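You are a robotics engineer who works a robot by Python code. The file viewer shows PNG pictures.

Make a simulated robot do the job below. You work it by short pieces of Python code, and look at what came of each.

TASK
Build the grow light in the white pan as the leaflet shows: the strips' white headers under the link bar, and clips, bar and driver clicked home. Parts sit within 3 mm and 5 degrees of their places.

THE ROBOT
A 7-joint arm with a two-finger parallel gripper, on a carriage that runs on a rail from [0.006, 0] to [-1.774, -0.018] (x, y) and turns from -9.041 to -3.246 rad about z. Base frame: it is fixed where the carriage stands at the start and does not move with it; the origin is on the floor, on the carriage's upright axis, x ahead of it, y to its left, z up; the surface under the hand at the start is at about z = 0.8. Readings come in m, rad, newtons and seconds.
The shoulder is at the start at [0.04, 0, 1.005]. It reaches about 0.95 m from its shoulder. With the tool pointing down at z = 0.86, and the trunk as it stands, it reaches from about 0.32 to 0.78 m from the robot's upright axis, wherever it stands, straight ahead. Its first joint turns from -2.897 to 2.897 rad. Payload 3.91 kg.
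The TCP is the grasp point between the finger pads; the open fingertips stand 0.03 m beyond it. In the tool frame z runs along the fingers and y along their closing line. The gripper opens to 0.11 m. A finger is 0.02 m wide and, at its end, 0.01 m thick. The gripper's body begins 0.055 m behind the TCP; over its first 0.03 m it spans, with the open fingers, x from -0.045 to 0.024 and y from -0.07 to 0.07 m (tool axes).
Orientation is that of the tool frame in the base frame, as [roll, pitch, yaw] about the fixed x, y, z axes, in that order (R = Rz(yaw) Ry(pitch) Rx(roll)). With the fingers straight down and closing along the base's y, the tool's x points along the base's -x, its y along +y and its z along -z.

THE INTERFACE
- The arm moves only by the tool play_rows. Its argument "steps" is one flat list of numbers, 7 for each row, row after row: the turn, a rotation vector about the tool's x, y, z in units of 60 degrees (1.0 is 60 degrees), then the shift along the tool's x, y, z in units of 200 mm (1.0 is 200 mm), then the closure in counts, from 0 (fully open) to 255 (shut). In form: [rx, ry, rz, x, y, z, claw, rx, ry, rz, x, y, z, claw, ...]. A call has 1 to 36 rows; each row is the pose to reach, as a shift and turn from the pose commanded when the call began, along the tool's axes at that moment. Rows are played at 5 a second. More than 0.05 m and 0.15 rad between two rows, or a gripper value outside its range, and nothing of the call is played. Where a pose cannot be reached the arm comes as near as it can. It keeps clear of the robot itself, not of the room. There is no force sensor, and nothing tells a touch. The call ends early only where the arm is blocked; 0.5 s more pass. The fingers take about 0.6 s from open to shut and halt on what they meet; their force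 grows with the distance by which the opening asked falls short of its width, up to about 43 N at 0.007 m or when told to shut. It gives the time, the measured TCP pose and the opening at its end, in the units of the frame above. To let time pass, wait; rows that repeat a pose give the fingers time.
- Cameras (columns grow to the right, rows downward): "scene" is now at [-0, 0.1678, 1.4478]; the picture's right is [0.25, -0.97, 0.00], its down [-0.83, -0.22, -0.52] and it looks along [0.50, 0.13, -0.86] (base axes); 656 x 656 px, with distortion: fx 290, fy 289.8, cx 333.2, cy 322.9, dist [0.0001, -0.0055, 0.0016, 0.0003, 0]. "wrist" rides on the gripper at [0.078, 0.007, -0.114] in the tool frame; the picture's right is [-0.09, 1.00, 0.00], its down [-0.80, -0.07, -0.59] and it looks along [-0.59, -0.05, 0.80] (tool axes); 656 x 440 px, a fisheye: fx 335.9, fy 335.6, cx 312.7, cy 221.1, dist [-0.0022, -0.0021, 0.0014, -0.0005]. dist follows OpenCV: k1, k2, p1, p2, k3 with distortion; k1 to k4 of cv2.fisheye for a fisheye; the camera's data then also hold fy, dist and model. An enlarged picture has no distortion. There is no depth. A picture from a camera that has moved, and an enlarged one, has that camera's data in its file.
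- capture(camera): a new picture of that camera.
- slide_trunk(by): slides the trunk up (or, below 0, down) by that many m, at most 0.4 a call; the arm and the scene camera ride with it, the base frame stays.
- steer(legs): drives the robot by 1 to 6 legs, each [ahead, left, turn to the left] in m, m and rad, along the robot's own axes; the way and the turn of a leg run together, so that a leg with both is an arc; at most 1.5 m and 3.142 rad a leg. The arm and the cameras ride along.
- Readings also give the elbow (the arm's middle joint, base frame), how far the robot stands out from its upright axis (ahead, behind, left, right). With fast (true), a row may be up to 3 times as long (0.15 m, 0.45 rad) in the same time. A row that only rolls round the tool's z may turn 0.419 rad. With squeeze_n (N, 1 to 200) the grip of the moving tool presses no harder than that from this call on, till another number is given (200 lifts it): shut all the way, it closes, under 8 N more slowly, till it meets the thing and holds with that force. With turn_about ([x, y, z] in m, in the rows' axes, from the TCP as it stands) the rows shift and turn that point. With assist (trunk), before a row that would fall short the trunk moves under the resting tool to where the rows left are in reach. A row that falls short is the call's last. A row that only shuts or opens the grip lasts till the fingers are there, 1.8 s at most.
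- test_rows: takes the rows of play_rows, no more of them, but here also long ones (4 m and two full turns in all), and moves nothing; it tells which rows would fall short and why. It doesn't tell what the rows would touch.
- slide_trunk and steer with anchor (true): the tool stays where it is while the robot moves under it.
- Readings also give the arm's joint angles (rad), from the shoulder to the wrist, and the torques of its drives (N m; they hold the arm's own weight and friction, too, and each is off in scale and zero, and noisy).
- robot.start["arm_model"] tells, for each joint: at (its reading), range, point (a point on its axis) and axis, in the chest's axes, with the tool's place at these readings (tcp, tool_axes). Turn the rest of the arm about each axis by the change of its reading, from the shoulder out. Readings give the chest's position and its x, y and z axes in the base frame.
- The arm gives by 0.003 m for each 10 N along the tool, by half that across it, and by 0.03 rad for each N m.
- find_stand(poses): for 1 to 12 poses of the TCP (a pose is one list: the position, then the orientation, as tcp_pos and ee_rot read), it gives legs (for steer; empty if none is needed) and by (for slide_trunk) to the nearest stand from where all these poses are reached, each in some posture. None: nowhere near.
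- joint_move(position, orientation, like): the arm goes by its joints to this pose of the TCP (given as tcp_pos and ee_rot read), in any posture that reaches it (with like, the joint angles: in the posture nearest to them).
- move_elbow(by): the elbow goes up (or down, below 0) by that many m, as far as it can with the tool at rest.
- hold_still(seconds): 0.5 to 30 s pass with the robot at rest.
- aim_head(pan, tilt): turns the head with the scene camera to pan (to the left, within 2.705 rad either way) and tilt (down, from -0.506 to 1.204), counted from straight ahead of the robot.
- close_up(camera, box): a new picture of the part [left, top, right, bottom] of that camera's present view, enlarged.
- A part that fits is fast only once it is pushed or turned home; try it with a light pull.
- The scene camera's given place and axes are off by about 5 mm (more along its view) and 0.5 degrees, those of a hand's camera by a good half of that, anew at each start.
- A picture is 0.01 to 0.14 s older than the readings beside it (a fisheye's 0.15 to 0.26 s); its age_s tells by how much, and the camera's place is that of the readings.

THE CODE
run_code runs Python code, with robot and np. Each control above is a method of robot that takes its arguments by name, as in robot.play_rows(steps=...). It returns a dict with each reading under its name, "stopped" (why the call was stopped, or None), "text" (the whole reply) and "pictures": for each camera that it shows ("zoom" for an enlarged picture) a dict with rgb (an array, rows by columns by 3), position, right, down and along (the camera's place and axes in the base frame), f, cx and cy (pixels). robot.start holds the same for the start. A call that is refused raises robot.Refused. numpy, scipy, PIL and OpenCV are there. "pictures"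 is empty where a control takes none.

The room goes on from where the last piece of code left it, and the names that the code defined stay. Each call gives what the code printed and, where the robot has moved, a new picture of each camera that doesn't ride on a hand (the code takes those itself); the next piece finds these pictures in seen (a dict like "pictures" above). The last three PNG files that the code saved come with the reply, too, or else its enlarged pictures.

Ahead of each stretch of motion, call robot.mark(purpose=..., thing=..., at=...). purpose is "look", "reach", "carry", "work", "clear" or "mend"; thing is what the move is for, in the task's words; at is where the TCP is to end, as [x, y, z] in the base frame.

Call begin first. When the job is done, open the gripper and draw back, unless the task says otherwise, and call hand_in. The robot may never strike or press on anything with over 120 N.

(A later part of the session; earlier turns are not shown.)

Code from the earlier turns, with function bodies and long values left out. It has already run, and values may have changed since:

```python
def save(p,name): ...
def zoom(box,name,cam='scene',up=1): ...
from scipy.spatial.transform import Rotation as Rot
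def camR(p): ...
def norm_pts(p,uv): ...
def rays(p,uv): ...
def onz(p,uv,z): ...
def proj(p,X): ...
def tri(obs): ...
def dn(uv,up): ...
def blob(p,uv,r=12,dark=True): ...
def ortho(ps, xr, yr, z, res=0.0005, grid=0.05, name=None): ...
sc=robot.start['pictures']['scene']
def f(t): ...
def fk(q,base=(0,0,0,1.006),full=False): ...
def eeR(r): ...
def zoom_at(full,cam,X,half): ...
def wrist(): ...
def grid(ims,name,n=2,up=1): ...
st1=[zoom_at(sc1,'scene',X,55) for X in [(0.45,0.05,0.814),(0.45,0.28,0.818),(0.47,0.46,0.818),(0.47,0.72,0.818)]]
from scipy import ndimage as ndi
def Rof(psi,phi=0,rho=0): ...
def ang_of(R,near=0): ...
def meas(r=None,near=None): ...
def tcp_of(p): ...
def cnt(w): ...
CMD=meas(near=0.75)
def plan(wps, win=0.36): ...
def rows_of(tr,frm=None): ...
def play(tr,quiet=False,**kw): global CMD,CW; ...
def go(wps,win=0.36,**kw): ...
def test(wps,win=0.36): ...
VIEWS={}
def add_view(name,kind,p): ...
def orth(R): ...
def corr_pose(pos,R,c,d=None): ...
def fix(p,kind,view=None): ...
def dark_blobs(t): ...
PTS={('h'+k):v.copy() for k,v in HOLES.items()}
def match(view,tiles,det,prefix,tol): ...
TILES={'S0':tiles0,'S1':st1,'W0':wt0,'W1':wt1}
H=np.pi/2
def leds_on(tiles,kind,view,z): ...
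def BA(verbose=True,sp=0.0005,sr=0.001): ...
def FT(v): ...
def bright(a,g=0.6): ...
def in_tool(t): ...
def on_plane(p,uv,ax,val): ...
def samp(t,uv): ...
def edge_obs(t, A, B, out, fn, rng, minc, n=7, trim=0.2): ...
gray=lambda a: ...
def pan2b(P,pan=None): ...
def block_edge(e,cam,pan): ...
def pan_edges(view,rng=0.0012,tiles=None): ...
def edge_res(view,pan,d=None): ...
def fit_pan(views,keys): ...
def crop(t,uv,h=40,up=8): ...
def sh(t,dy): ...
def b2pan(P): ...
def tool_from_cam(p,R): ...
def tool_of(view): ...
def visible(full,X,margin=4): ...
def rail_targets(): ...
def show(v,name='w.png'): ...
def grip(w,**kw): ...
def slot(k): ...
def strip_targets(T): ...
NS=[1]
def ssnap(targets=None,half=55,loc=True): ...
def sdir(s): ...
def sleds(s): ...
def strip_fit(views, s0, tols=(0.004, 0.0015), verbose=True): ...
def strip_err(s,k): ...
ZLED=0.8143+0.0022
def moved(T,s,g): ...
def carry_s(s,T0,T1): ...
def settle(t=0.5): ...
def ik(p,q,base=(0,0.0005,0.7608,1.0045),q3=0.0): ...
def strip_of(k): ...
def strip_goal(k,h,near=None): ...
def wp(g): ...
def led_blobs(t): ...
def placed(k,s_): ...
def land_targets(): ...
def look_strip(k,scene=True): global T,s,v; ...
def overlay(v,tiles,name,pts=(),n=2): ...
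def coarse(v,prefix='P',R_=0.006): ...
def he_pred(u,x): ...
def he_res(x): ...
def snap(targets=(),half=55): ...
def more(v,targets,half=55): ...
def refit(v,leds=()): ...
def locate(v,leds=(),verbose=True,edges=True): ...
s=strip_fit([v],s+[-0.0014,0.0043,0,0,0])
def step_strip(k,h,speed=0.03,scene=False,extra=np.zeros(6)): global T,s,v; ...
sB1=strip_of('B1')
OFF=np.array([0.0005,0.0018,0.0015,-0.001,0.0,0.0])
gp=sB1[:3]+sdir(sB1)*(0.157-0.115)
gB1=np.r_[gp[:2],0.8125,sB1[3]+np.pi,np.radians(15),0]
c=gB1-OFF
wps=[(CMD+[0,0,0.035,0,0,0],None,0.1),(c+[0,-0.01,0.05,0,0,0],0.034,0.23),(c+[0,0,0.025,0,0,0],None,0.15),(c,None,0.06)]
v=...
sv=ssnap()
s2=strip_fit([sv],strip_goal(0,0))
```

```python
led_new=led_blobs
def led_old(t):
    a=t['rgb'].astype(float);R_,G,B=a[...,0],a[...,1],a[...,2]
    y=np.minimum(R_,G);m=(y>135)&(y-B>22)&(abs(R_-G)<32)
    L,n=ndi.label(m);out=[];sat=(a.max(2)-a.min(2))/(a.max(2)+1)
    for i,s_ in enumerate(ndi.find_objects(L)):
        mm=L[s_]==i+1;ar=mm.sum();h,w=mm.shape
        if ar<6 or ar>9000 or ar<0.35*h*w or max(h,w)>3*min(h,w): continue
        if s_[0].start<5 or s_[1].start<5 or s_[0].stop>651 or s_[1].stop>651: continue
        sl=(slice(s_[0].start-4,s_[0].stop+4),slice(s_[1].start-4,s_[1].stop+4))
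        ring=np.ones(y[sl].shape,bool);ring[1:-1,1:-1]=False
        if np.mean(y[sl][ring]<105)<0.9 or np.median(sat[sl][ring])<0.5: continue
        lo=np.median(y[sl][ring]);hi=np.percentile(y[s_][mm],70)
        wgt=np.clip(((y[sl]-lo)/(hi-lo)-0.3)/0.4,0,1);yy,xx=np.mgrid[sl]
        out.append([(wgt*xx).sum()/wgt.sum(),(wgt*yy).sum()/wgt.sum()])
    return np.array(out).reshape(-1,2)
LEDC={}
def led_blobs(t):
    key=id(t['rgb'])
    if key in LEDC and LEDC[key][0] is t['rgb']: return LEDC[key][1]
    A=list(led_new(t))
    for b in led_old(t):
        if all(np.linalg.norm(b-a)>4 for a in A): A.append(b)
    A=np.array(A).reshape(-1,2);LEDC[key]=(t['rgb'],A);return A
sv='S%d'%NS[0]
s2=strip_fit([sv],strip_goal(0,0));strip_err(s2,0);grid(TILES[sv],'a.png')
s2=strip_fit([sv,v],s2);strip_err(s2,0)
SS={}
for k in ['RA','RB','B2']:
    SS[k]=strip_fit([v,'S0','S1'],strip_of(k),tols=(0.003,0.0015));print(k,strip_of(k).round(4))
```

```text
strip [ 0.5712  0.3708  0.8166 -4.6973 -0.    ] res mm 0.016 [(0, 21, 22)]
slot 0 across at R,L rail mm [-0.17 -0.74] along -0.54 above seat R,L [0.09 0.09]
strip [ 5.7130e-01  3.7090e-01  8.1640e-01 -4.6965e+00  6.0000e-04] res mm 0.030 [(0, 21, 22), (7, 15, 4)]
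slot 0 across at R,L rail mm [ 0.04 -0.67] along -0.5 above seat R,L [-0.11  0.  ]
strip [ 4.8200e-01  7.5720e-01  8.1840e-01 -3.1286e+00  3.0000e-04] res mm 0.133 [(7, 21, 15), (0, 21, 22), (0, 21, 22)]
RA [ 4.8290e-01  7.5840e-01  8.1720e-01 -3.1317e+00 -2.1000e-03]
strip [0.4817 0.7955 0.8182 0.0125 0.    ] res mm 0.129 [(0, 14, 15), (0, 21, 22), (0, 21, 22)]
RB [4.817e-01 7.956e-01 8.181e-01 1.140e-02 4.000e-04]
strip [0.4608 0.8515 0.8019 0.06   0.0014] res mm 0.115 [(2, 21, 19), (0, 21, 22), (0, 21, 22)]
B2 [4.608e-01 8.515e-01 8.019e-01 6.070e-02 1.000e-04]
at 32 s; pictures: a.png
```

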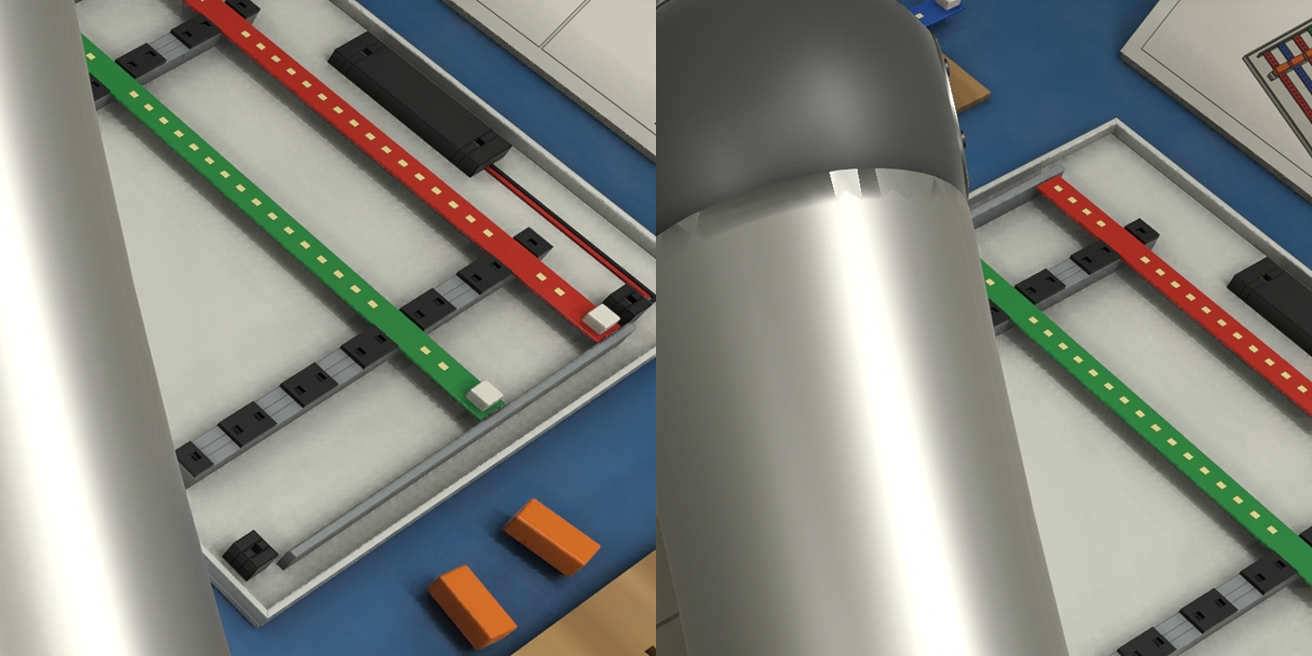

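```python
placed(0,s2)
grip(0.0,squeeze_n=30)
v=snap(list(sleds(sB1)[[6,9,12,15,18,21]])+rail_targets()+land_targets());T=locate(v,('P',))
s=strip_fit([v],sB1)
g=strip_goal(1,0.0045,near=-4.7);o=T-CMD;o2=np.array([0.0003,0.002,0.0015,0,0,0])
wps=[(wp(s+[0,0,0.03,0,0])-o,None,0.09),
 (wp([0.50,0.53,0.862,-3.85,0])-o,None,0.22),
 (wp(g+[0,0.005,0.03,0.05,0])-o2,None,0.22),(wp(g)-o2,None,0.06)]
print(test(wps),len(plan(wps)))
robot.mark(purpose='carry',thing='blue strip',at=list(tcp_of(wp(strip_goal(1,0,near=-4.7)))))
go(wps);settle()
look_strip(1,False);show(v)
```

```text
t 33.1 rows 1 cmd [0.4411 0.6411 0.811  0.0129 0.2618 0.    ] meas-cmd mm [ 0.6 -0.4  2.2] mrad [ 1.   2.2 -2.5] grip 0.0148 q [-0.457, 1.15, -0.436, 0.833, 0.194, 1.065, 0.96] tau [-0.55, -27.12, -3.65, -7.25, -0.21, -0.28, 0.07]
W16 edges 18 pts 19 res mm 0.014 tool [0.4399, 0.642, 0.813, 0.0144, 0.2649, -0.0016] -cmd [-1.1  0.8  2.   1.5  3.1 -1.6] d-d0 [ 0.9 -0.7 -0.2 -0.2 -2.  -0.6]
strip [ 4.8330e-01  6.4270e-01  8.1870e-01 -3.1264e+00  1.3000e-03] res mm 0.013 [(7, 20, 14)]
Traceback (most recent call last):
  File "code43", line 7, in <module>
    wps=[(wp(s+[0,0,0.03,0,0])-o,None,0.09),
          ~~^^^^^^^^^^^^^^^^^^
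  File "code33", line 6, in wp
    def wp(g): return moved(T,s,np.array(g,float))
                      ~~~~~^^^^^^^^^^^^^^^^^^^^^^^
  File "code27", line 5, in moved
    dR=sR(g)@sR(s).T
       ~~^^^
TypeError: 'numpy.ndarray' object is not callable
at 33 s; pictures: scene, 301_zoom.png, 302_zoom.png, 303_zoom.png
```

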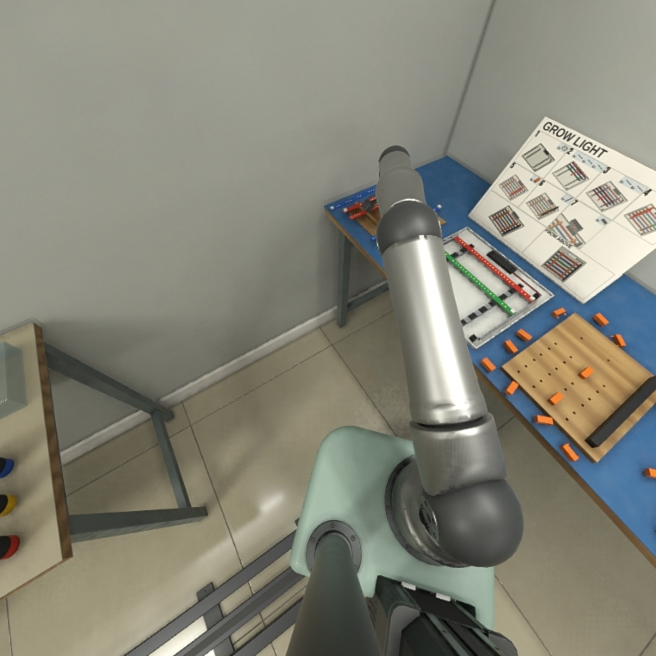

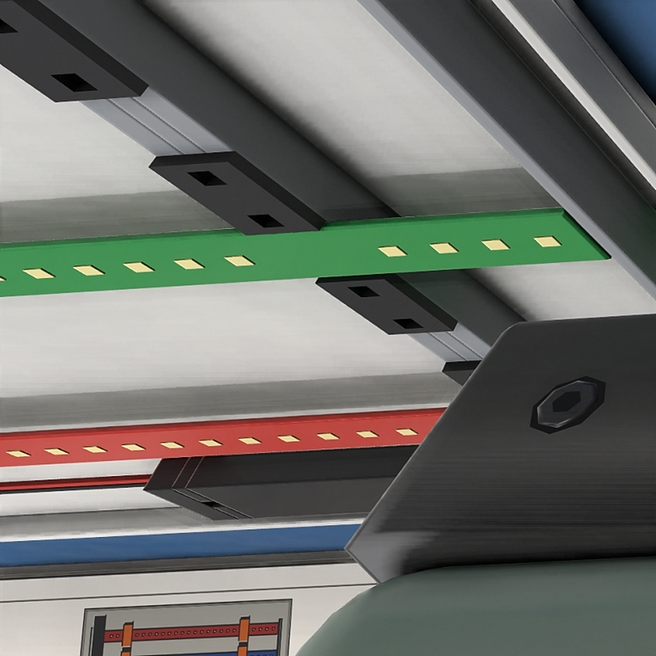

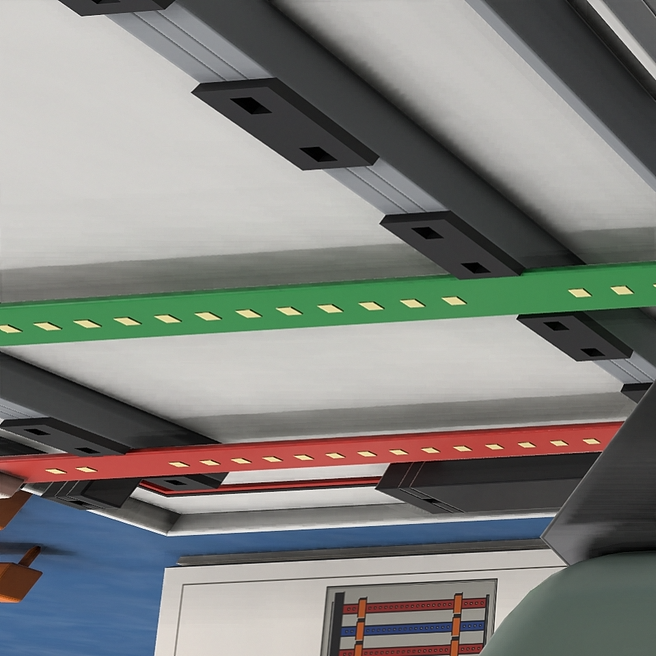

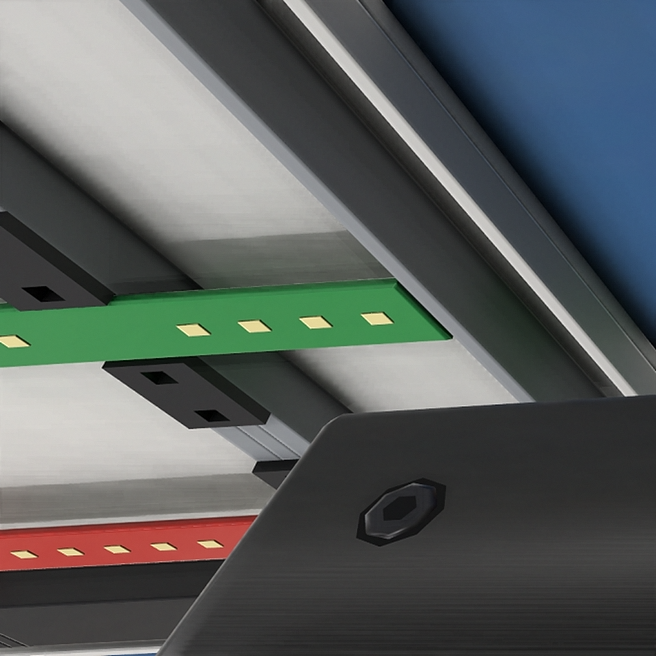

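```python
def sR(s): return Rot.from_euler('ZY',[s[3],-s[4]]).as_matrix()
wps=[(wp(s+[0,0,0.03,0,0])-o,None,0.09),
 (wp([0.50,0.53,0.862,-3.85,0])-o,None,0.22),
 (wp(g+[0,0.005,0.03,0.05,0])-o2,None,0.22),(wp(g)-o2,None,0.06)]
print(test(wps),len(plan(wps)))
robot.mark(purpose='carry',thing='blue strip',at=list(tcp_of(wp(strip_goal(1,0,near=-4.7)))))
go(wps);settle()
look_strip(1,False);show(v)
```

```text
every row is in reach 17
t 36.8 rows 17 cmd [ 0.5328  0.4123  0.8138 -1.5596  0.2662 -0.0016] meas-cmd mm [ 2.4 -1.4  1.3] mrad [ 4.4 -1.2 -0.9] grip 0.0148 q [-0.288, 1.096, -0.698, 1.077, 0.412, 1.288, 2.032] tau [-0.62, -25.57, -5.51, -6.48, -0.18, -0.02, 0.02]
W17 edges 23 pts 23 res mm 0.027 tool [0.5343, 0.4135, 0.8159, -1.5552, 0.2653, -0.0033] -cmd [ 1.5  1.2  2.1  4.4 -0.9 -1.7] d-d0 [-0.2 -0.8 -0.6 -1.7 -2.3 -0.4]
strip [ 5.3500e-01  3.7020e-01  8.2160e-01 -4.6959e+00  2.4000e-03] res mm 0.022 [(7, 20, 14)]
slot 1 across at R,L rail mm [1.78 0.95] along -0.79 above seat R,L [4.89 5.32]
at 37 s; pictures: scene, w.png
```

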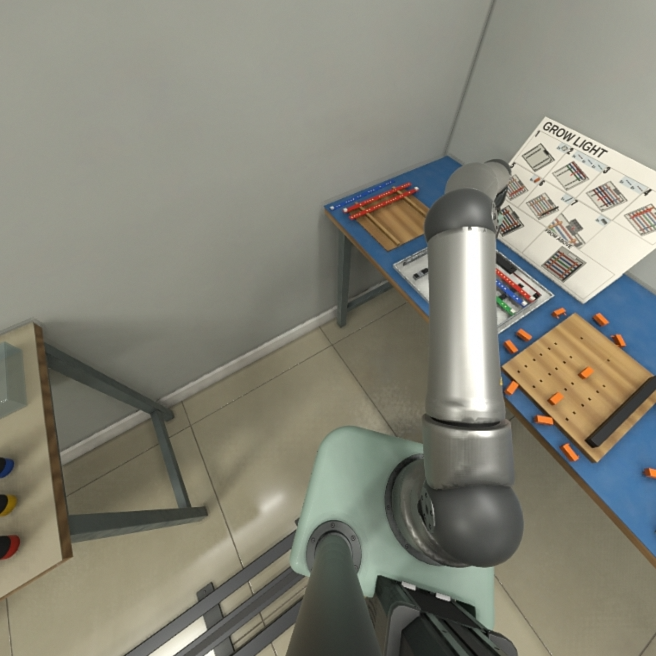

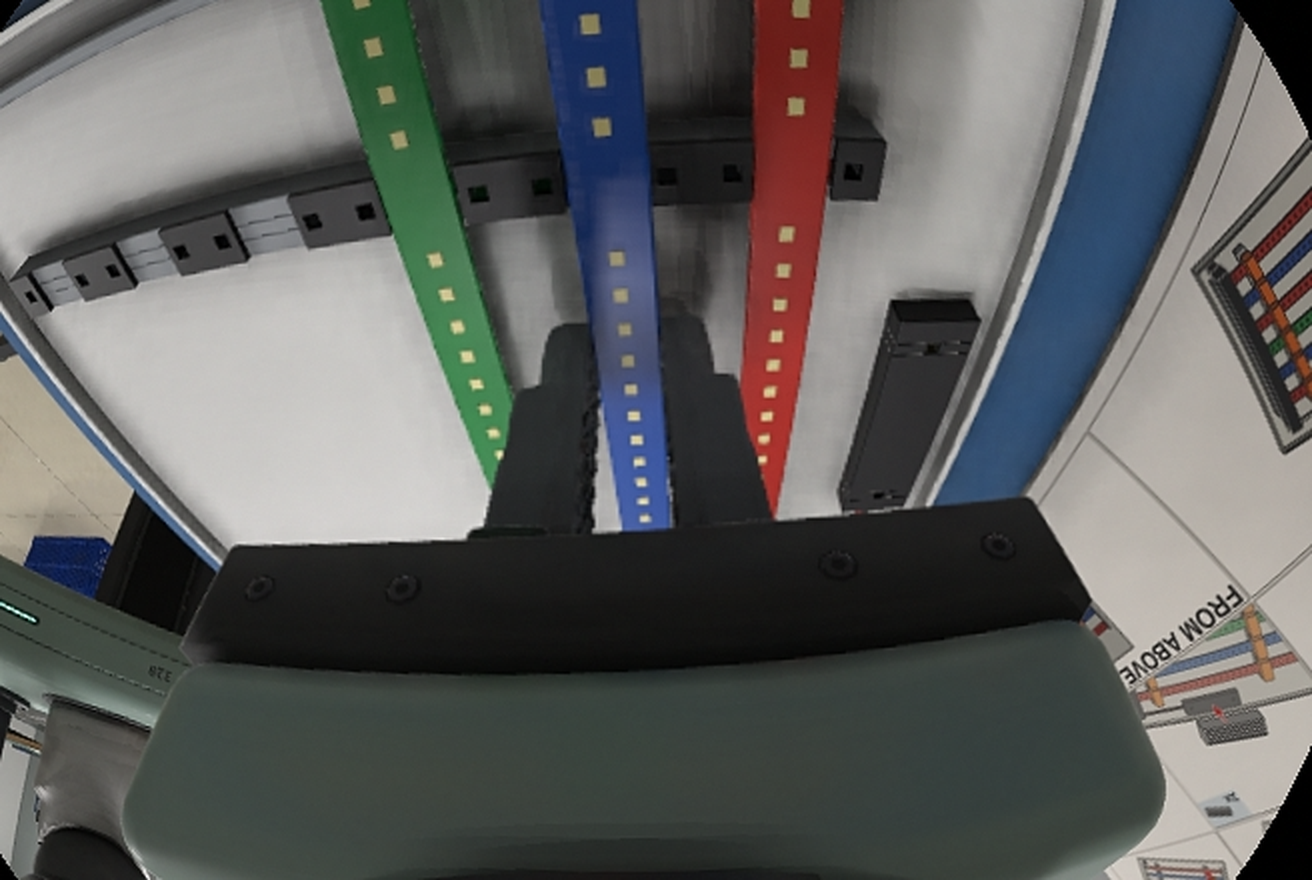

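```python
def errs(k):
    c=b2pan(s[:3]);e=b2pan(s[:3]+np.outer([-0.09,0.09],sdir(s)))
    return (e[:,0]-slot(k))*1000,c[1]*1000,(e[:,2]-ZLED)*1000
def seat(k,scene=False,h0=0.003):
    for h in (h0,0.0026,0.0024):
        a,l,z=errs(k)
        if abs(a).max()<0.5 and abs(l)<0.6 and z.max()<4: break
        step_strip(k,h,scene=scene)
    a,l,z=errs(k)
    if abs(a).max()<0.6 and abs(l)<0.7: step_strip(k,-0.0002,speed=0.015,scene=scene)
    else: print('not lined up')
seat(1)
```

```text
t 37.9 rows 1 cmd [ 0.5316  0.4131  0.8116 -1.5643  0.2686 -0.0016] meas-cmd mm [ 1.  -1.6  1.9] mrad [-1.3 -5.6 -1.8] grip 0.0148 q [-0.291, 1.1, -0.696, 1.079, 0.415, 1.285, 2.04] tau [-0.5, -24.96, -5.44, -6.5, -0.23, 0.04, 0.03]
W18 edges 23 pts 23 res mm 0.030 tool [0.5329, 0.4143, 0.8133, -1.564, 0.2651, -0.0037] -cmd [ 1.3  1.2  1.7  0.3 -3.5 -2. ] d-d0 [-0.9 -0.1 -0.6 -1.6 -1.6  1.2]
strip [ 5.332e-01  3.711e-01  8.190e-01 -4.705e+00  4.700e-03] res mm 0.015 [(7, 20, 14)]
slot 1 across at R,L rail mm [-0.8   0.02] along 0.16 above seat R,L [2.1  2.95]
t 38.9 rows 1 cmd [ 0.5318  0.4129  0.8115 -1.5598  0.2733 -0.0016] meas-cmd mm [1.  0.1 2.8] mrad [-5.   2.7  1.1] grip 0.0148 q [-0.295, 1.103, -0.702, 1.073, 0.408, 1.293, 2.047] tau [-0.6, -24.84, -5.86, -6.33, -0.33, 0.18, 0.09]
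W19 edges 22 pts 23 res mm 0.030 tool [0.5321, 0.4149, 0.8134, -1.5639, 0.2756, 0.0] -cmd [ 0.3  2.   1.9 -4.2  2.3  1.7] d-d0 [-0.5 -0.5 -1.1 -3.  -0.9  0.4]
strip [ 0.5324  0.3717  0.8195 -4.7049 -0.0066] res mm 0.019 [(7, 20, 14)]
slot 1 across at R,L rail mm [-1.67 -0.87] along 0.78 above seat R,L [3.61 2.43]
t 40.1 rows 1 cmd [ 0.5329  0.4121  0.8111 -1.5553  0.2667 -0.0016] meas-cmd mm [ 0.4 -0.4  2. ] mrad [-1.8  1.3  7. ] grip 0.0148 q [-0.295, 1.101, -0.7, 1.082, 0.41, 1.278, 2.039] tau [-0.33, -24.63, -5.87, -6.36, -0.36, 0.04, 0.05]
W20 edges 24 pts 24 res mm 0.026 tool [0.5331, 0.4149, 0.8121, -1.5565, 0.2695, 0.0048] -cmd [ 0.3  2.7  1.  -1.2  2.8  6.4] d-d0 [-1.8 -1.8 -0.3 -2.4 -0.2 -0.7]
strip [ 5.3380e-01  3.7160e-01  8.1800e-01 -4.6973e+00 -8.0000e-04] res mm 0.017 [(7, 20, 14)]
slot 1 across at R,L rail mm [ 0.43 -0.13] along 0.7 above seat R,L [1.6  1.44]
not lined up
at 41 s; pictures: scene, w.png
```

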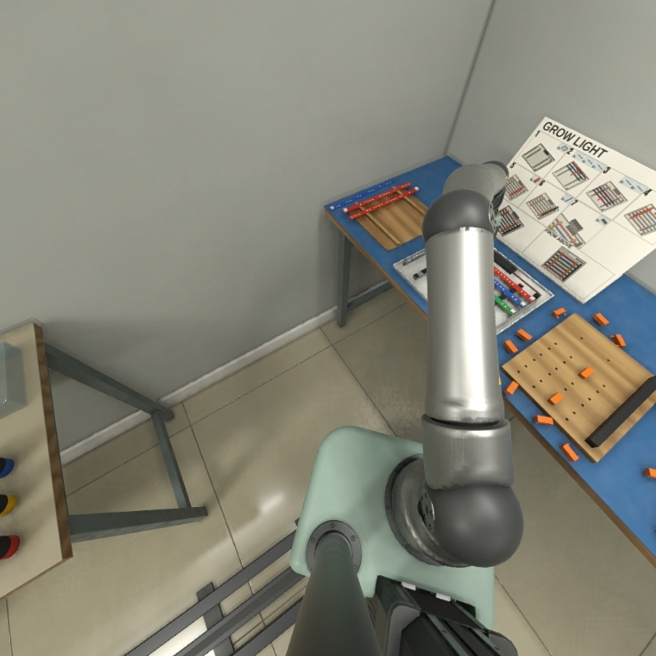

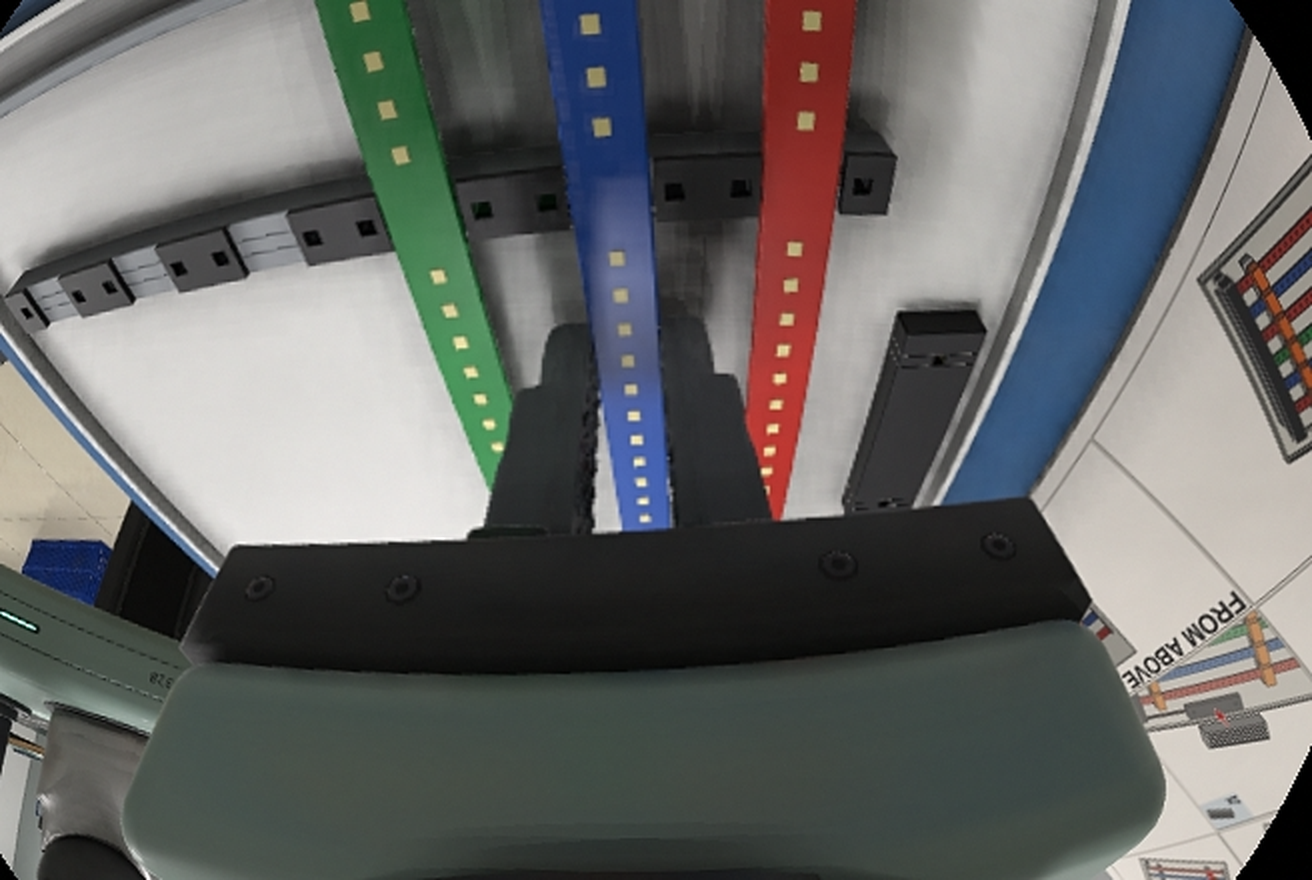

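```python
go([(CMD+[0,-0.0008,-0.0015,0,0,0],None,0.015)],win=0.15);settle()
look_strip(1,False)
```

```text
t 41.3 rows 2 cmd [ 0.5329  0.4113  0.8096 -1.5553  0.2667 -0.0016] meas-cmd mm [-0.5 -0.2  2.1] mrad [-1.7 -2.7  0.1] grip 0.0148 q [-0.29, 1.1, -0.695, 1.082, 0.414, 1.279, 2.033] tau [-0.63, -24.62, -5.36, -6.39, -0.17, 0.14, 0.06]
W21 edges 23 pts 23 res mm 0.028 tool [0.5329, 0.4141, 0.8113, -1.556, 0.265, -0.003] -cmd [ 0.   2.8  1.6 -0.7 -1.8 -1.3] d-d0 [-0.7 -0.7  0.9 -2.2 -0.7  1.7]
strip [ 5.3360e-01  3.7080e-01  8.1700e-01 -4.6966e+00  3.2000e-03] res mm 0.015 [(7, 20, 14)]
slot 1 across at R,L rail mm [ 0.31 -0.38] along -0.09 above seat R,L [0.18 0.76]
at 42 s; pictures: scene, 414_zoom.png, 415_zoom.png, 416_zoom.png
```

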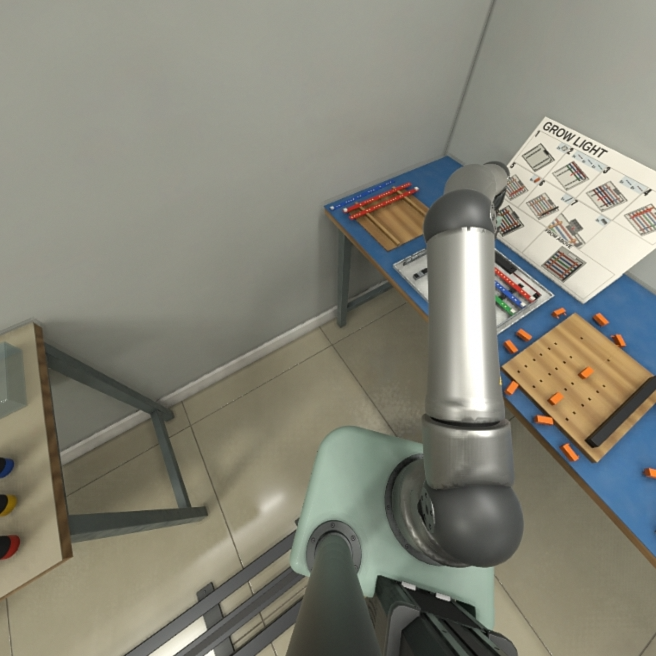

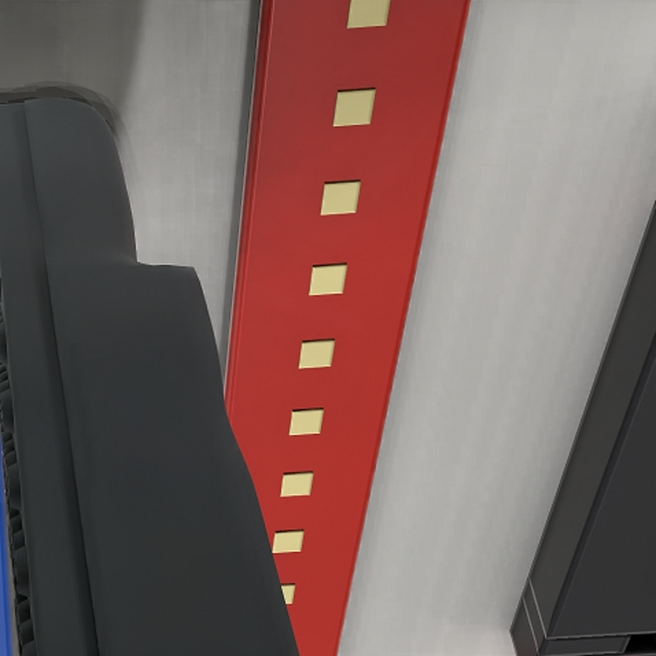

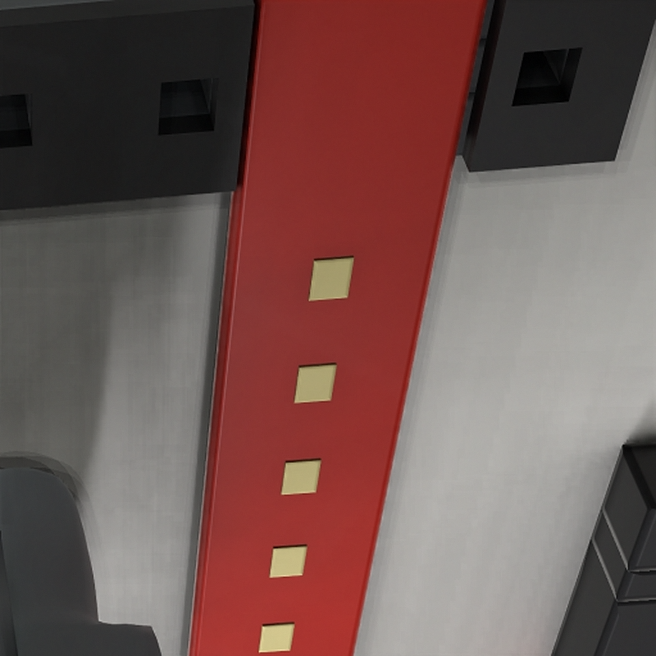

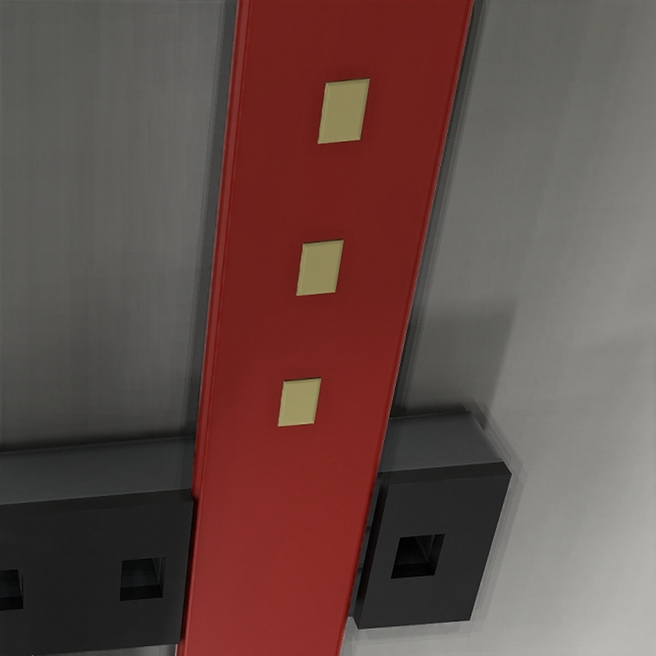

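```python
sB=s.copy()
f15=fix(VIEWS['W15']['full'],'w','W15')
print('bar top near/far edge',onz(f15,dn([(900,203),(900,240)],2),0.8162).round(4))
for z in (0.803,0.805,0.807):
    print(z,'plate corner',onz(f15,dn((319,79),2),z).round(4),onz(fix(st1[3],'s','S1'),(983-656,1226-656),z).round(4))
print('table corner',onz(fix(sc,'s','S0'),(115,296),0.7997).round(3),onz(fix(st1[3],'s','S1'),[(0,925-656),(656,672-656)],0.7997).round(3))
qn=np.array([-0.45,1.2,-0.3,0.7,0.2,1.0,1.0])
def wdist(p):
    w=np.array(p[:3])-0.235*Rof(*p[3:6])[:,2];return np.linalg.norm(w-[0.029,0.028,1.0045]),w.round(3)
for x in (0.37,0.43):
  for ph,ro in [(25,8),(30,8),(25,10),(30,10),(35,10),(25,12),(30,12),(35,12),(30,15)]:
    p=np.array([x,0.756,0.813,0.013,np.radians(ph),np.radians(ro)]);q,e=ik(p,qn)
    print(x,ph,ro,round(wdist(p)[0],3),q.round(2),round(e,2))
for nm,c in (('RB',(0.347,0.794,0.821)),('B2',(0.326,0.8435,0.805))):
  for tl in (25,30,35,40,45):
    p=np.array([*c,H,np.radians(tl),0]);q,e=ik(p,qn);print(nm,tl,round(wdist(p)[0],3),q.round(2),round(e,2))
```

```text
bar top near/far edge [[0.3977 0.7006 0.8162]
 [0.4073 0.7025 0.8162]]
0.803 plate corner [0.3648 0.5838 0.803 ] [0.3666 0.586  0.803 ]
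0.805 plate corner [0.3642 0.5847 0.805 ] [0.3651 0.5846 0.805 ]
0.807 plate corner [0.3636 0.5857 0.807 ] [0.3636 0.5832 0.807 ]
table corner [0.314 0.872 0.8  ] [[0.353 0.883 0.8  ]
 [0.862 0.877 0.8  ]]
0.37 25 8 0.738 [-0.48  1.32 -0.    0.45 -0.41  1.11  1.39] 0.0
0.37 30 8 0.733 [-0.5   1.29 -0.    0.54 -0.52  1.06  1.49] 0.0
0.37 25 10 0.731 [-0.47  1.27 -0.    0.57 -0.41  1.02  1.43] 0.0
0.37 30 10 0.727 [-0.5   1.25 -0.    0.64 -0.54  0.99  1.53] 0.0
0.37 35 10 0.723 [-0.52  1.24 -0.    0.68 -0.66  0.97  1.64] 0.0
0.37 25 12 0.724 [-0.47  1.22 -0.    0.66 -0.42  0.95  1.46] 0.0
0.37 30 12 0.72 [-0.49  1.21 -0.    0.71 -0.55  0.92  1.57] 0.0
0.37 35 12 0.717 [-0.52  1.21 -0.    0.75 -0.68  0.91  1.68] 0.0
0.37 30 15 0.71 [-0.49  1.17 -0.    0.81 -0.57  0.83  1.63] 0.0
0.43 25 8 0.76 [-0.45  1.46 -0.48  0.2   0.13  1.17  1.21] 13.42
0.43 30 8 0.754 [-0.46  1.47 -0.4   0.2  -0.05  1.15  1.28] 8.23
0.43 25 10 0.753 [-0.43  1.46 -0.38  0.2   0.03  1.15  1.23] 7.82
0.43 30 10 0.747 [-0.44  1.46 -0.23  0.2  -0.22  1.13  1.31] 2.81
0.43 35 10 0.742 [-0.44  1.41 -0.    0.33 -0.58  1.07  1.44] 0.0
0.43 25 12 0.747 [-0.41  1.45 -0.2   0.2  -0.14  1.13  1.26] 2.24
0.43 30 12 0.741 [-0.42  1.37 -0.    0.39 -0.47  1.03  1.39] 0.0
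0.43 35 12 0.736 [-0.44  1.34 -0.    0.49 -0.6   0.97  1.51] 0.0
0.43 30 15 0.731 [-0.41  1.29 -0.    0.57 -0.49  0.89  1.46] 0.0
RB 25 0.739 [-0.36  1.32  0.    0.43  0.22  1.   -0.53] 0.0
RB 30 0.723 [-0.35  1.21  0.    0.68  0.31  0.79 -0.63] 0.0
RB 35 0.707 [-0.34  1.15  0.    0.84  0.45  0.64 -0.76] 0.0
RB 40 0.692 [-0.33  1.11  0.    0.95  0.63  0.52 -0.94] 0.0
RB 45 0.679 [-0.32  1.09  0.    1.05  0.9   0.44 -1.21] 0.0
B2 25 0.775 [-0.42  1.46 -0.02  0.2   0.21  1.03 -0.45] 26.72
B2 30 0.759 [-0.41  1.47  0.01  0.2   0.23  0.97 -0.48] 12.55
B2 35 0.743 [-0.4   1.43  0.    0.32  0.31  0.85 -0.55] 0.0
B2 40 0.728 [-0.39  1.3   0.    0.62  0.46  0.63 -0.72] 0.0
B2 45 0.715 [-0.38  1.25  0.    0.77  0.68  0.49 -0.93] 0.0
at 42 s; pictures: none, as the robot has not moved
```

```python
sRA=SS['RA']
gp=sRA[:3]+sdir(sRA)*0.110
gRA=np.r_[gp[0],gp[1]+0.0004,0.8147,sRA[3]+np.pi,np.radians(28),np.radians(9.5)];print(gRA)
OFF=np.array([-0.001,0.0008,0.002,0.001,0.002,-0.001])
c=gRA-OFF
robot.mark(purpose='clear',thing='blue strip',at=list(tcp_of(CMD+[0,0,0.035,0,0,0])))
wps=[(CMD+[0,0,0.035,0,0,0],None,0.1),(c+[0.005,-0.02,0.05,0,0,0],0.028,0.23),(c+[0,0,0.013,0,0,0],None,0.09)]
print(test(wps))
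grip(0.028,quiet=True)
robot.mark(purpose='reach',thing='red strip',at=list(tcp_of(gRA)))
go(wps);settle()
for k in SS:
    for i,X in enumerate(sleds(SS[k])): PTS['Q%s_%d'%(k,i)]=X
v=snap(list(sleds(SS['RA'])[[21,18,15,12,9]])+list(sleds(SS['RB'])[[0,3,8]])+list(sleds(SS['B2'])[[0,3,8]])+rail_targets()+land_targets());T=locate(v,('Q','P'));show(v)
sv=ssnap();s2=strip_fit([sv],strip_goal(1,0));strip_err(s2,1)
```

```text
[0.37197489 0.75620252 0.8147     0.01295041 0.48869219 0.16580628]
every row is in reach
t 46.5 rows 18 cmd [0.373  0.7554 0.8257 0.012  0.4867 0.1668] meas-cmd mm [-0.3 -0.5  1.8] mrad [-0.5  1.8  1.9] grip 0.0279 q [-0.625, 1.288, -0.532, 0.579, 0.099, 1.011, 1.295] tau [-1.1, -28.28, -3.73, -7.36, -0.37, -0.47, 0.02]
W22 edges 0 pts 43 res mm 0.023 tool [0.3709, 0.7556, 0.8272, 0.0126, 0.49, 0.1676] -cmd [-2.1  0.2  1.5  0.6  3.3  0.8] d-d0 [ 1.  -0.7 -0.5 -1.5  0.8  1.9]
S9 edges 51 res 0.051 d [ 0.5 -0.8  0.1  0.1  0.2  0.2]
strip [ 5.3360e-01  3.7080e-01  8.1640e-01 -4.6964e+00  2.0000e-04] res mm 0.014 [(0, 21, 22)]
slot 1 across at R,L rail mm [ 0.37 -0.37] along -0.13 above seat R,L [-0.11 -0.07]
at 47 s; pictures: scene, w.png
```

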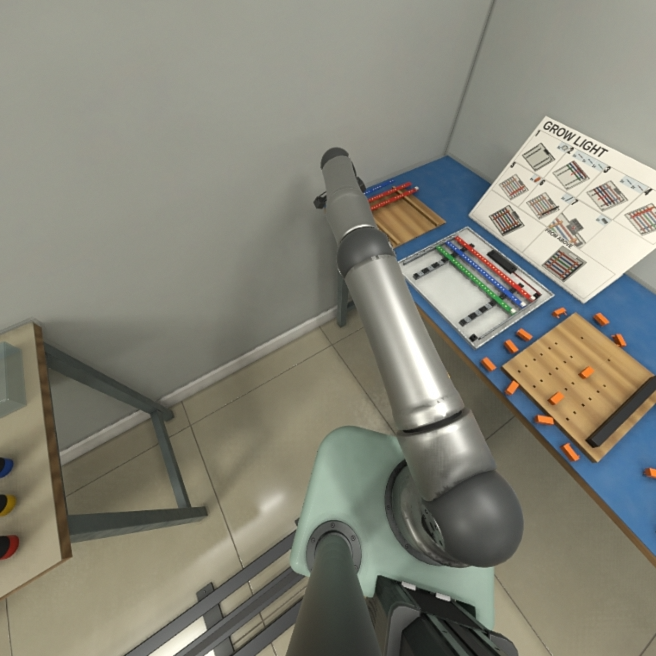

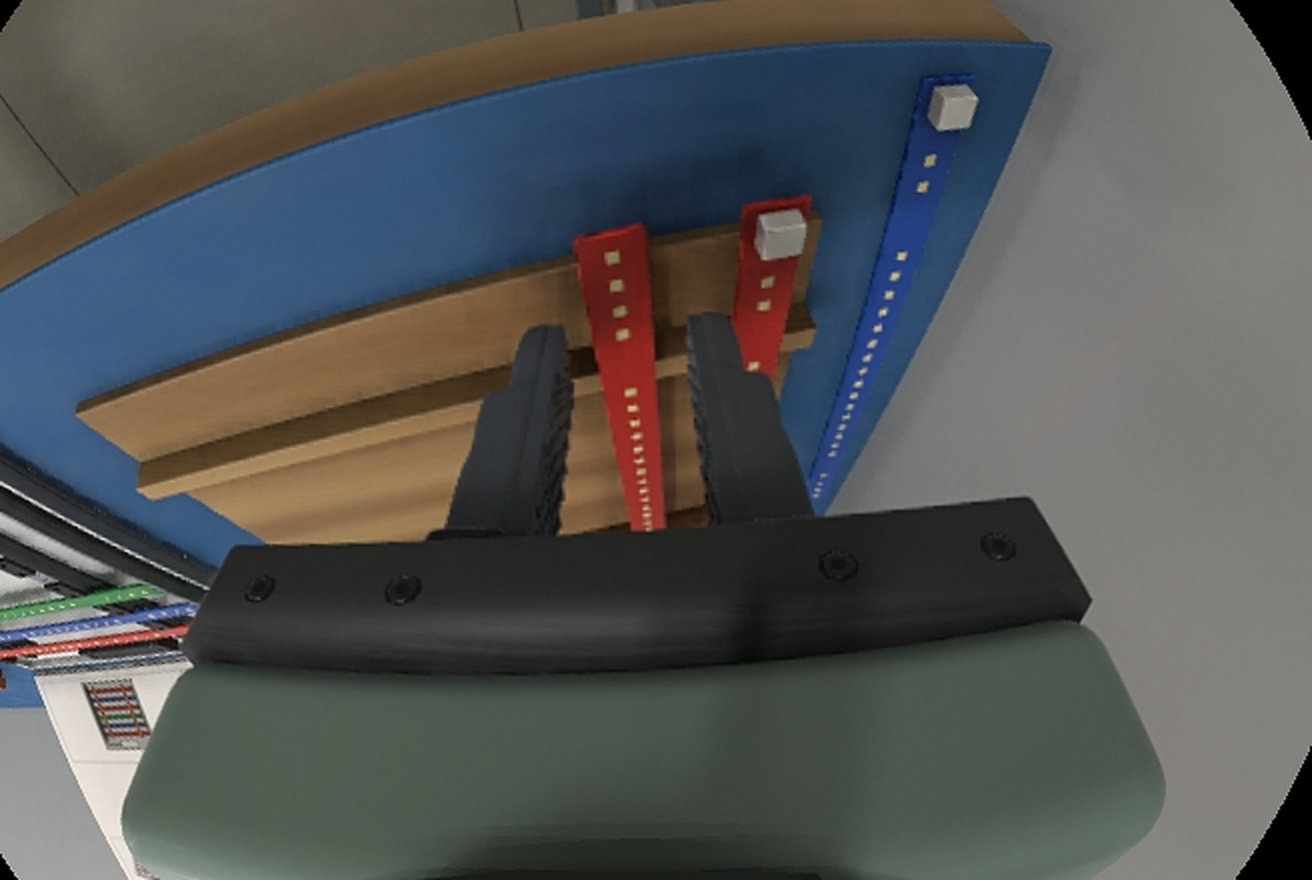

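```python
placed(1,s2);V22=v
OFF=T-CMD
go([(gRA-OFF,None,0.04)],win=0.2,quiet=True);settle()
v=snap(list(sleds(SS['RA'])[[21,18,15,12,9]])+list(sleds(SS['RB'])[[0,3,8]])+list(sleds(SS['B2'])[[0,3,8]]));T=locate(v,('Q',));show(v)
print((T-gRA)*1000)
```

```text
W23 edges 0 pts 37 res mm 0.016 tool [0.3723, 0.756, 0.814, 0.0124, 0.4894, 0.1665] -cmd [-1.8  0.   0.8  0.1  4.   1.5] d-d0 [ 0.9 -0.4 -0.6 -3.4  0.4  1.9]
[ 0.28329797 -0.23107498 -0.70549213 -0.54872     0.66682744  0.64925928]
at 48 s; pictures: scene, w.png
```

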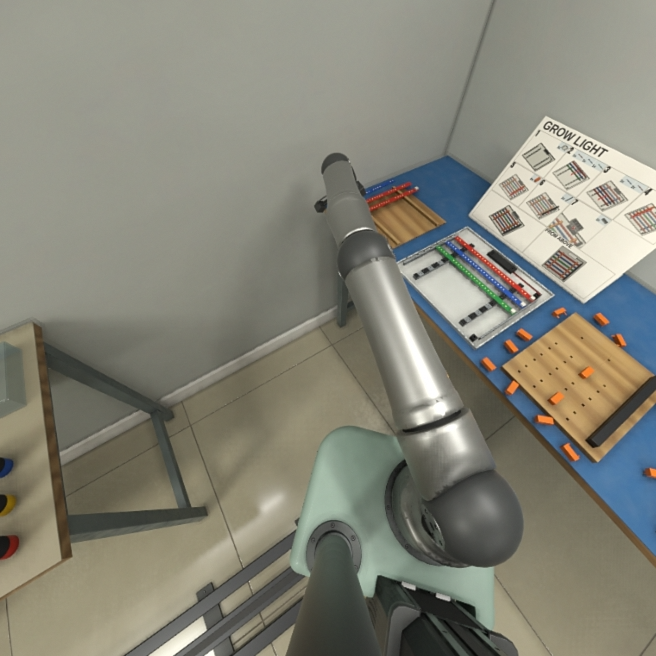

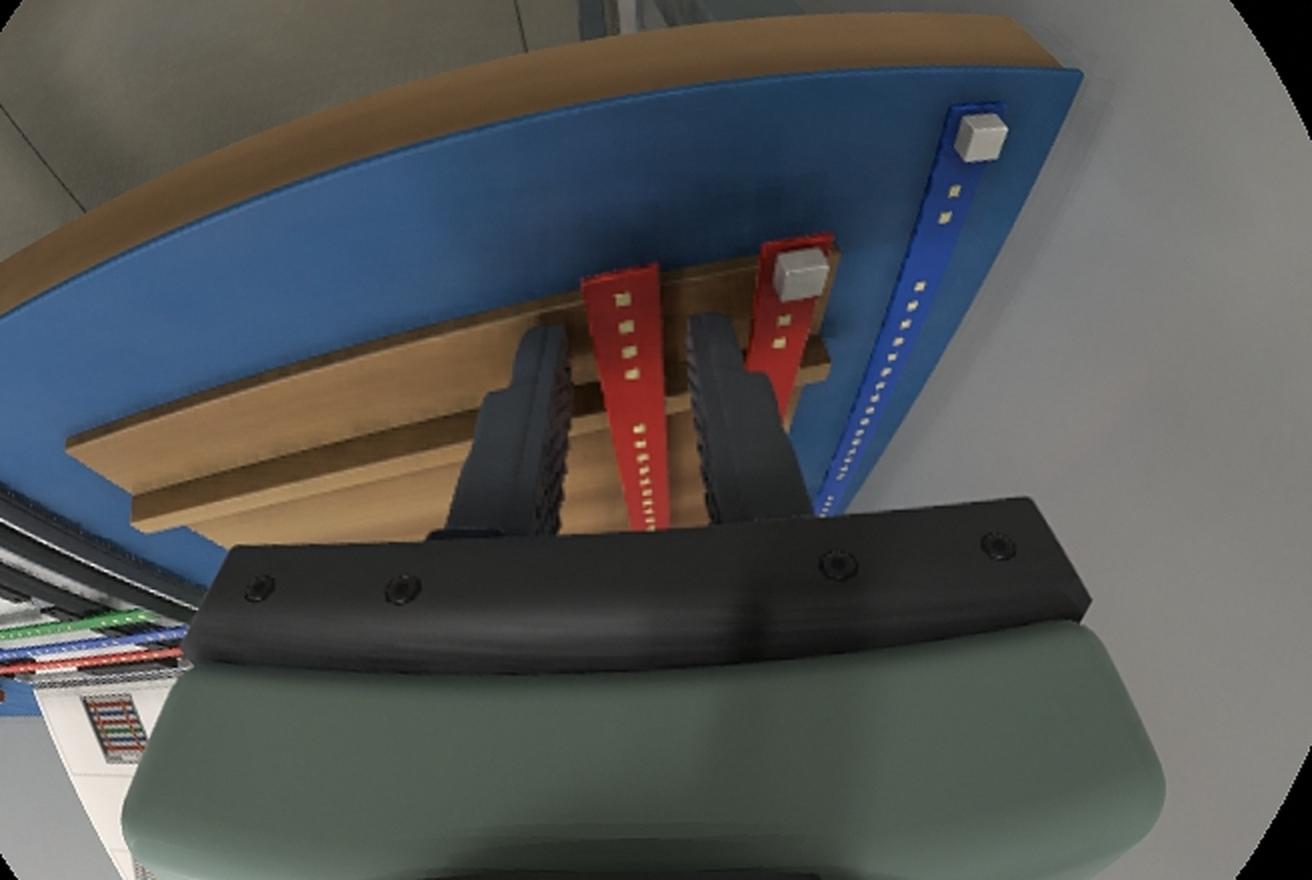

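```python
V23=v
grip(0.0,squeeze_n=40)
robot.mark(purpose='carry',thing='red strip',at=list(pan2b([slot(3),0.125,0.84])))
go([(CMD+[0,-0.004,0.035,0,0,0],None,0.08)]);settle()
for i in range(22): PTS.pop('QRA_%d'%i)
T0=T.copy();s=SS['RA'].copy();s1=s+[0,-0.004,0.035,0,0]
v=snap(list(sleds(s1)[[21,18,15,12,9]])+list(sleds(SS['RB'])[[0,3,8]])+list(sleds(SS['B2'])[[0,3,8]]));T=locate(v,('Q',));show(v)
s=strip_fit([v,ssnap([(0.5,0.75,0.85),(0.47,0.45,0.816)])],carry_s(s,T0,T))
```

```text
t 48.9 rows 1 cmd [0.3741 0.756  0.8132 0.0123 0.4854 0.165 ] meas-cmd mm [ 1.3 -0.5 -0. ] mrad [-0.9  3.2  3.8] grip 0.0012 q [-0.621, 1.307, -0.531, 0.576, 0.101, 0.995, 1.3] tau [-0.29, -27.85, -3.42, -7.98, -0.39, -0.42, 0.04]
t 50.1 rows 4 cmd [0.3741 0.752  0.8482 0.0123 0.4854 0.165 ] meas-cmd mm [-1.4  1.4  1. ] mrad [-0.9  3.2  3.8] grip 0.0012 q [-0.621, 1.262, -0.529, 0.572, 0.096, 1.04, 1.281] tau [-0.44, -27.57, -3.59, -8.0, -0.42, -0.33, 0.08]
W24 edges 0 pts 38 res mm 0.029 tool [0.3721, 0.755, 0.8482, 0.012, 0.4893, 0.1691] -cmd [-2.   3.  -0.  -0.3  4.   4.1] d-d0 [ 0.2 -0.7  0.7  0.8 -0.3  0.7]
S10 edges 34 res 0.037 d [ 0.3 -0.5  0.1 -0.1  0.1 -0. ]
strip: too few LEDs
at 51 s; pictures: scene, w.png
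```

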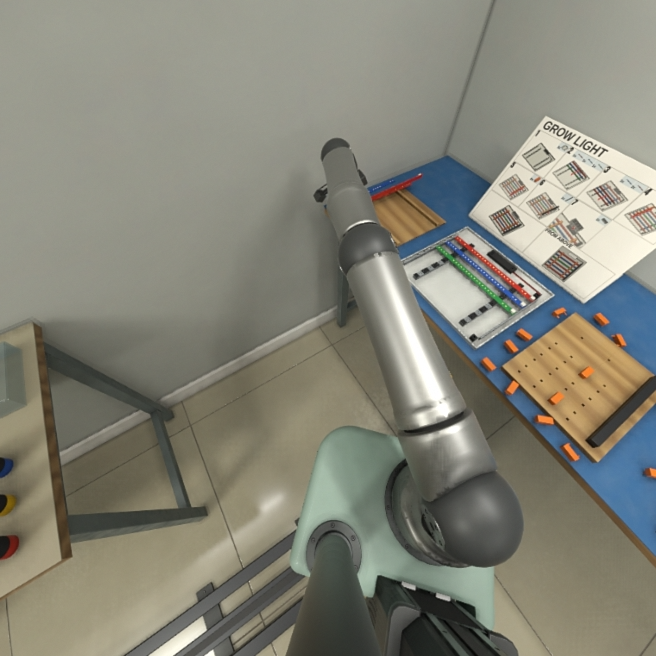

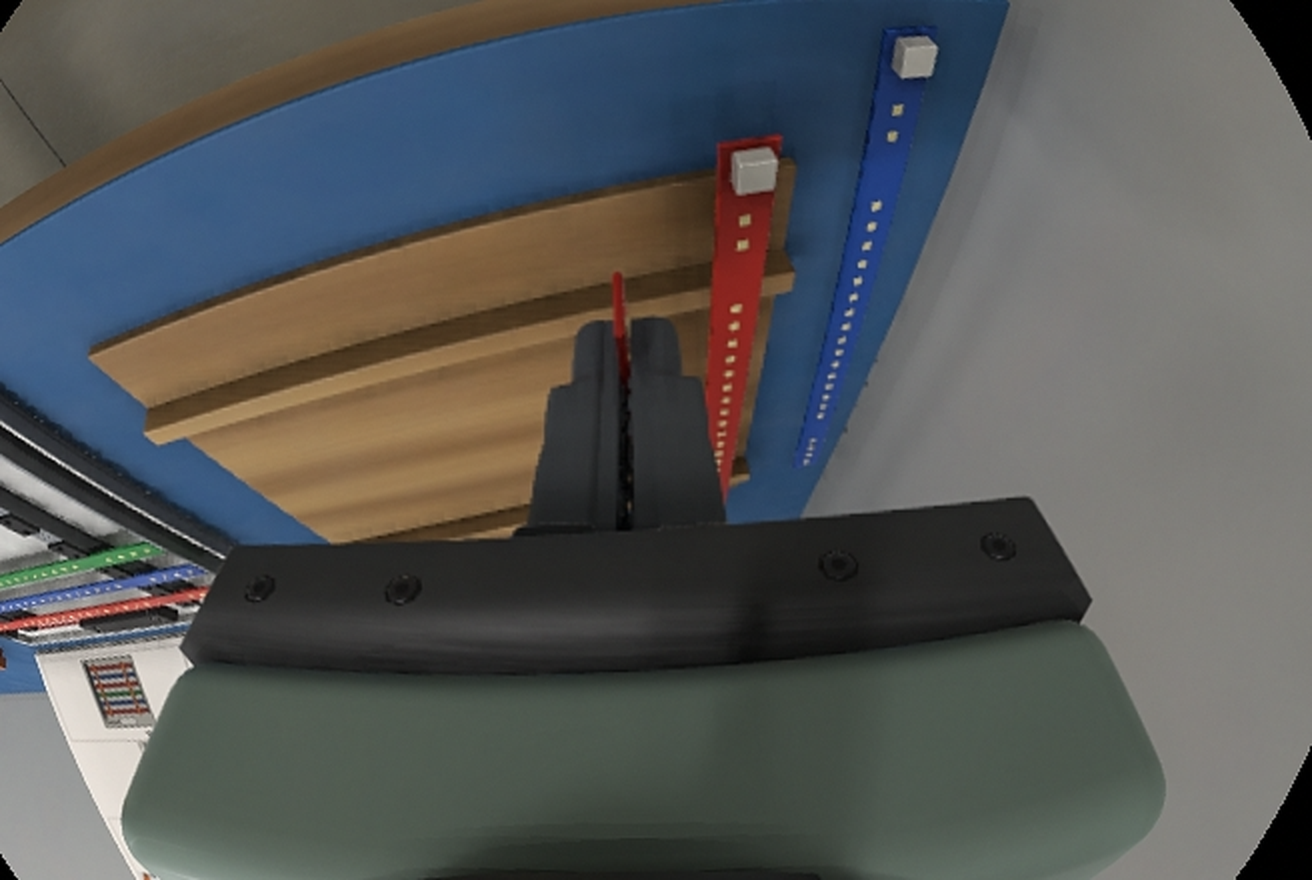

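```python
sv='S%d'%NS[0]
z1=zoom_at(VIEWS[sv]['full'],'scene',(0.52,0.755,0.85),40)
z2=robot.close_up(camera='wrist',box=[260,110,370,220])['pictures']['zoom']
z3=robot.close_up(camera='wrist',box=[260,180,370,290])['pictures']['zoom']
grid([z1,bright(z2['rgb'],0.7),bright(z3['rgb'],0.6)],'a.png')
```

```text
at 51 s; pictures: a.png
```

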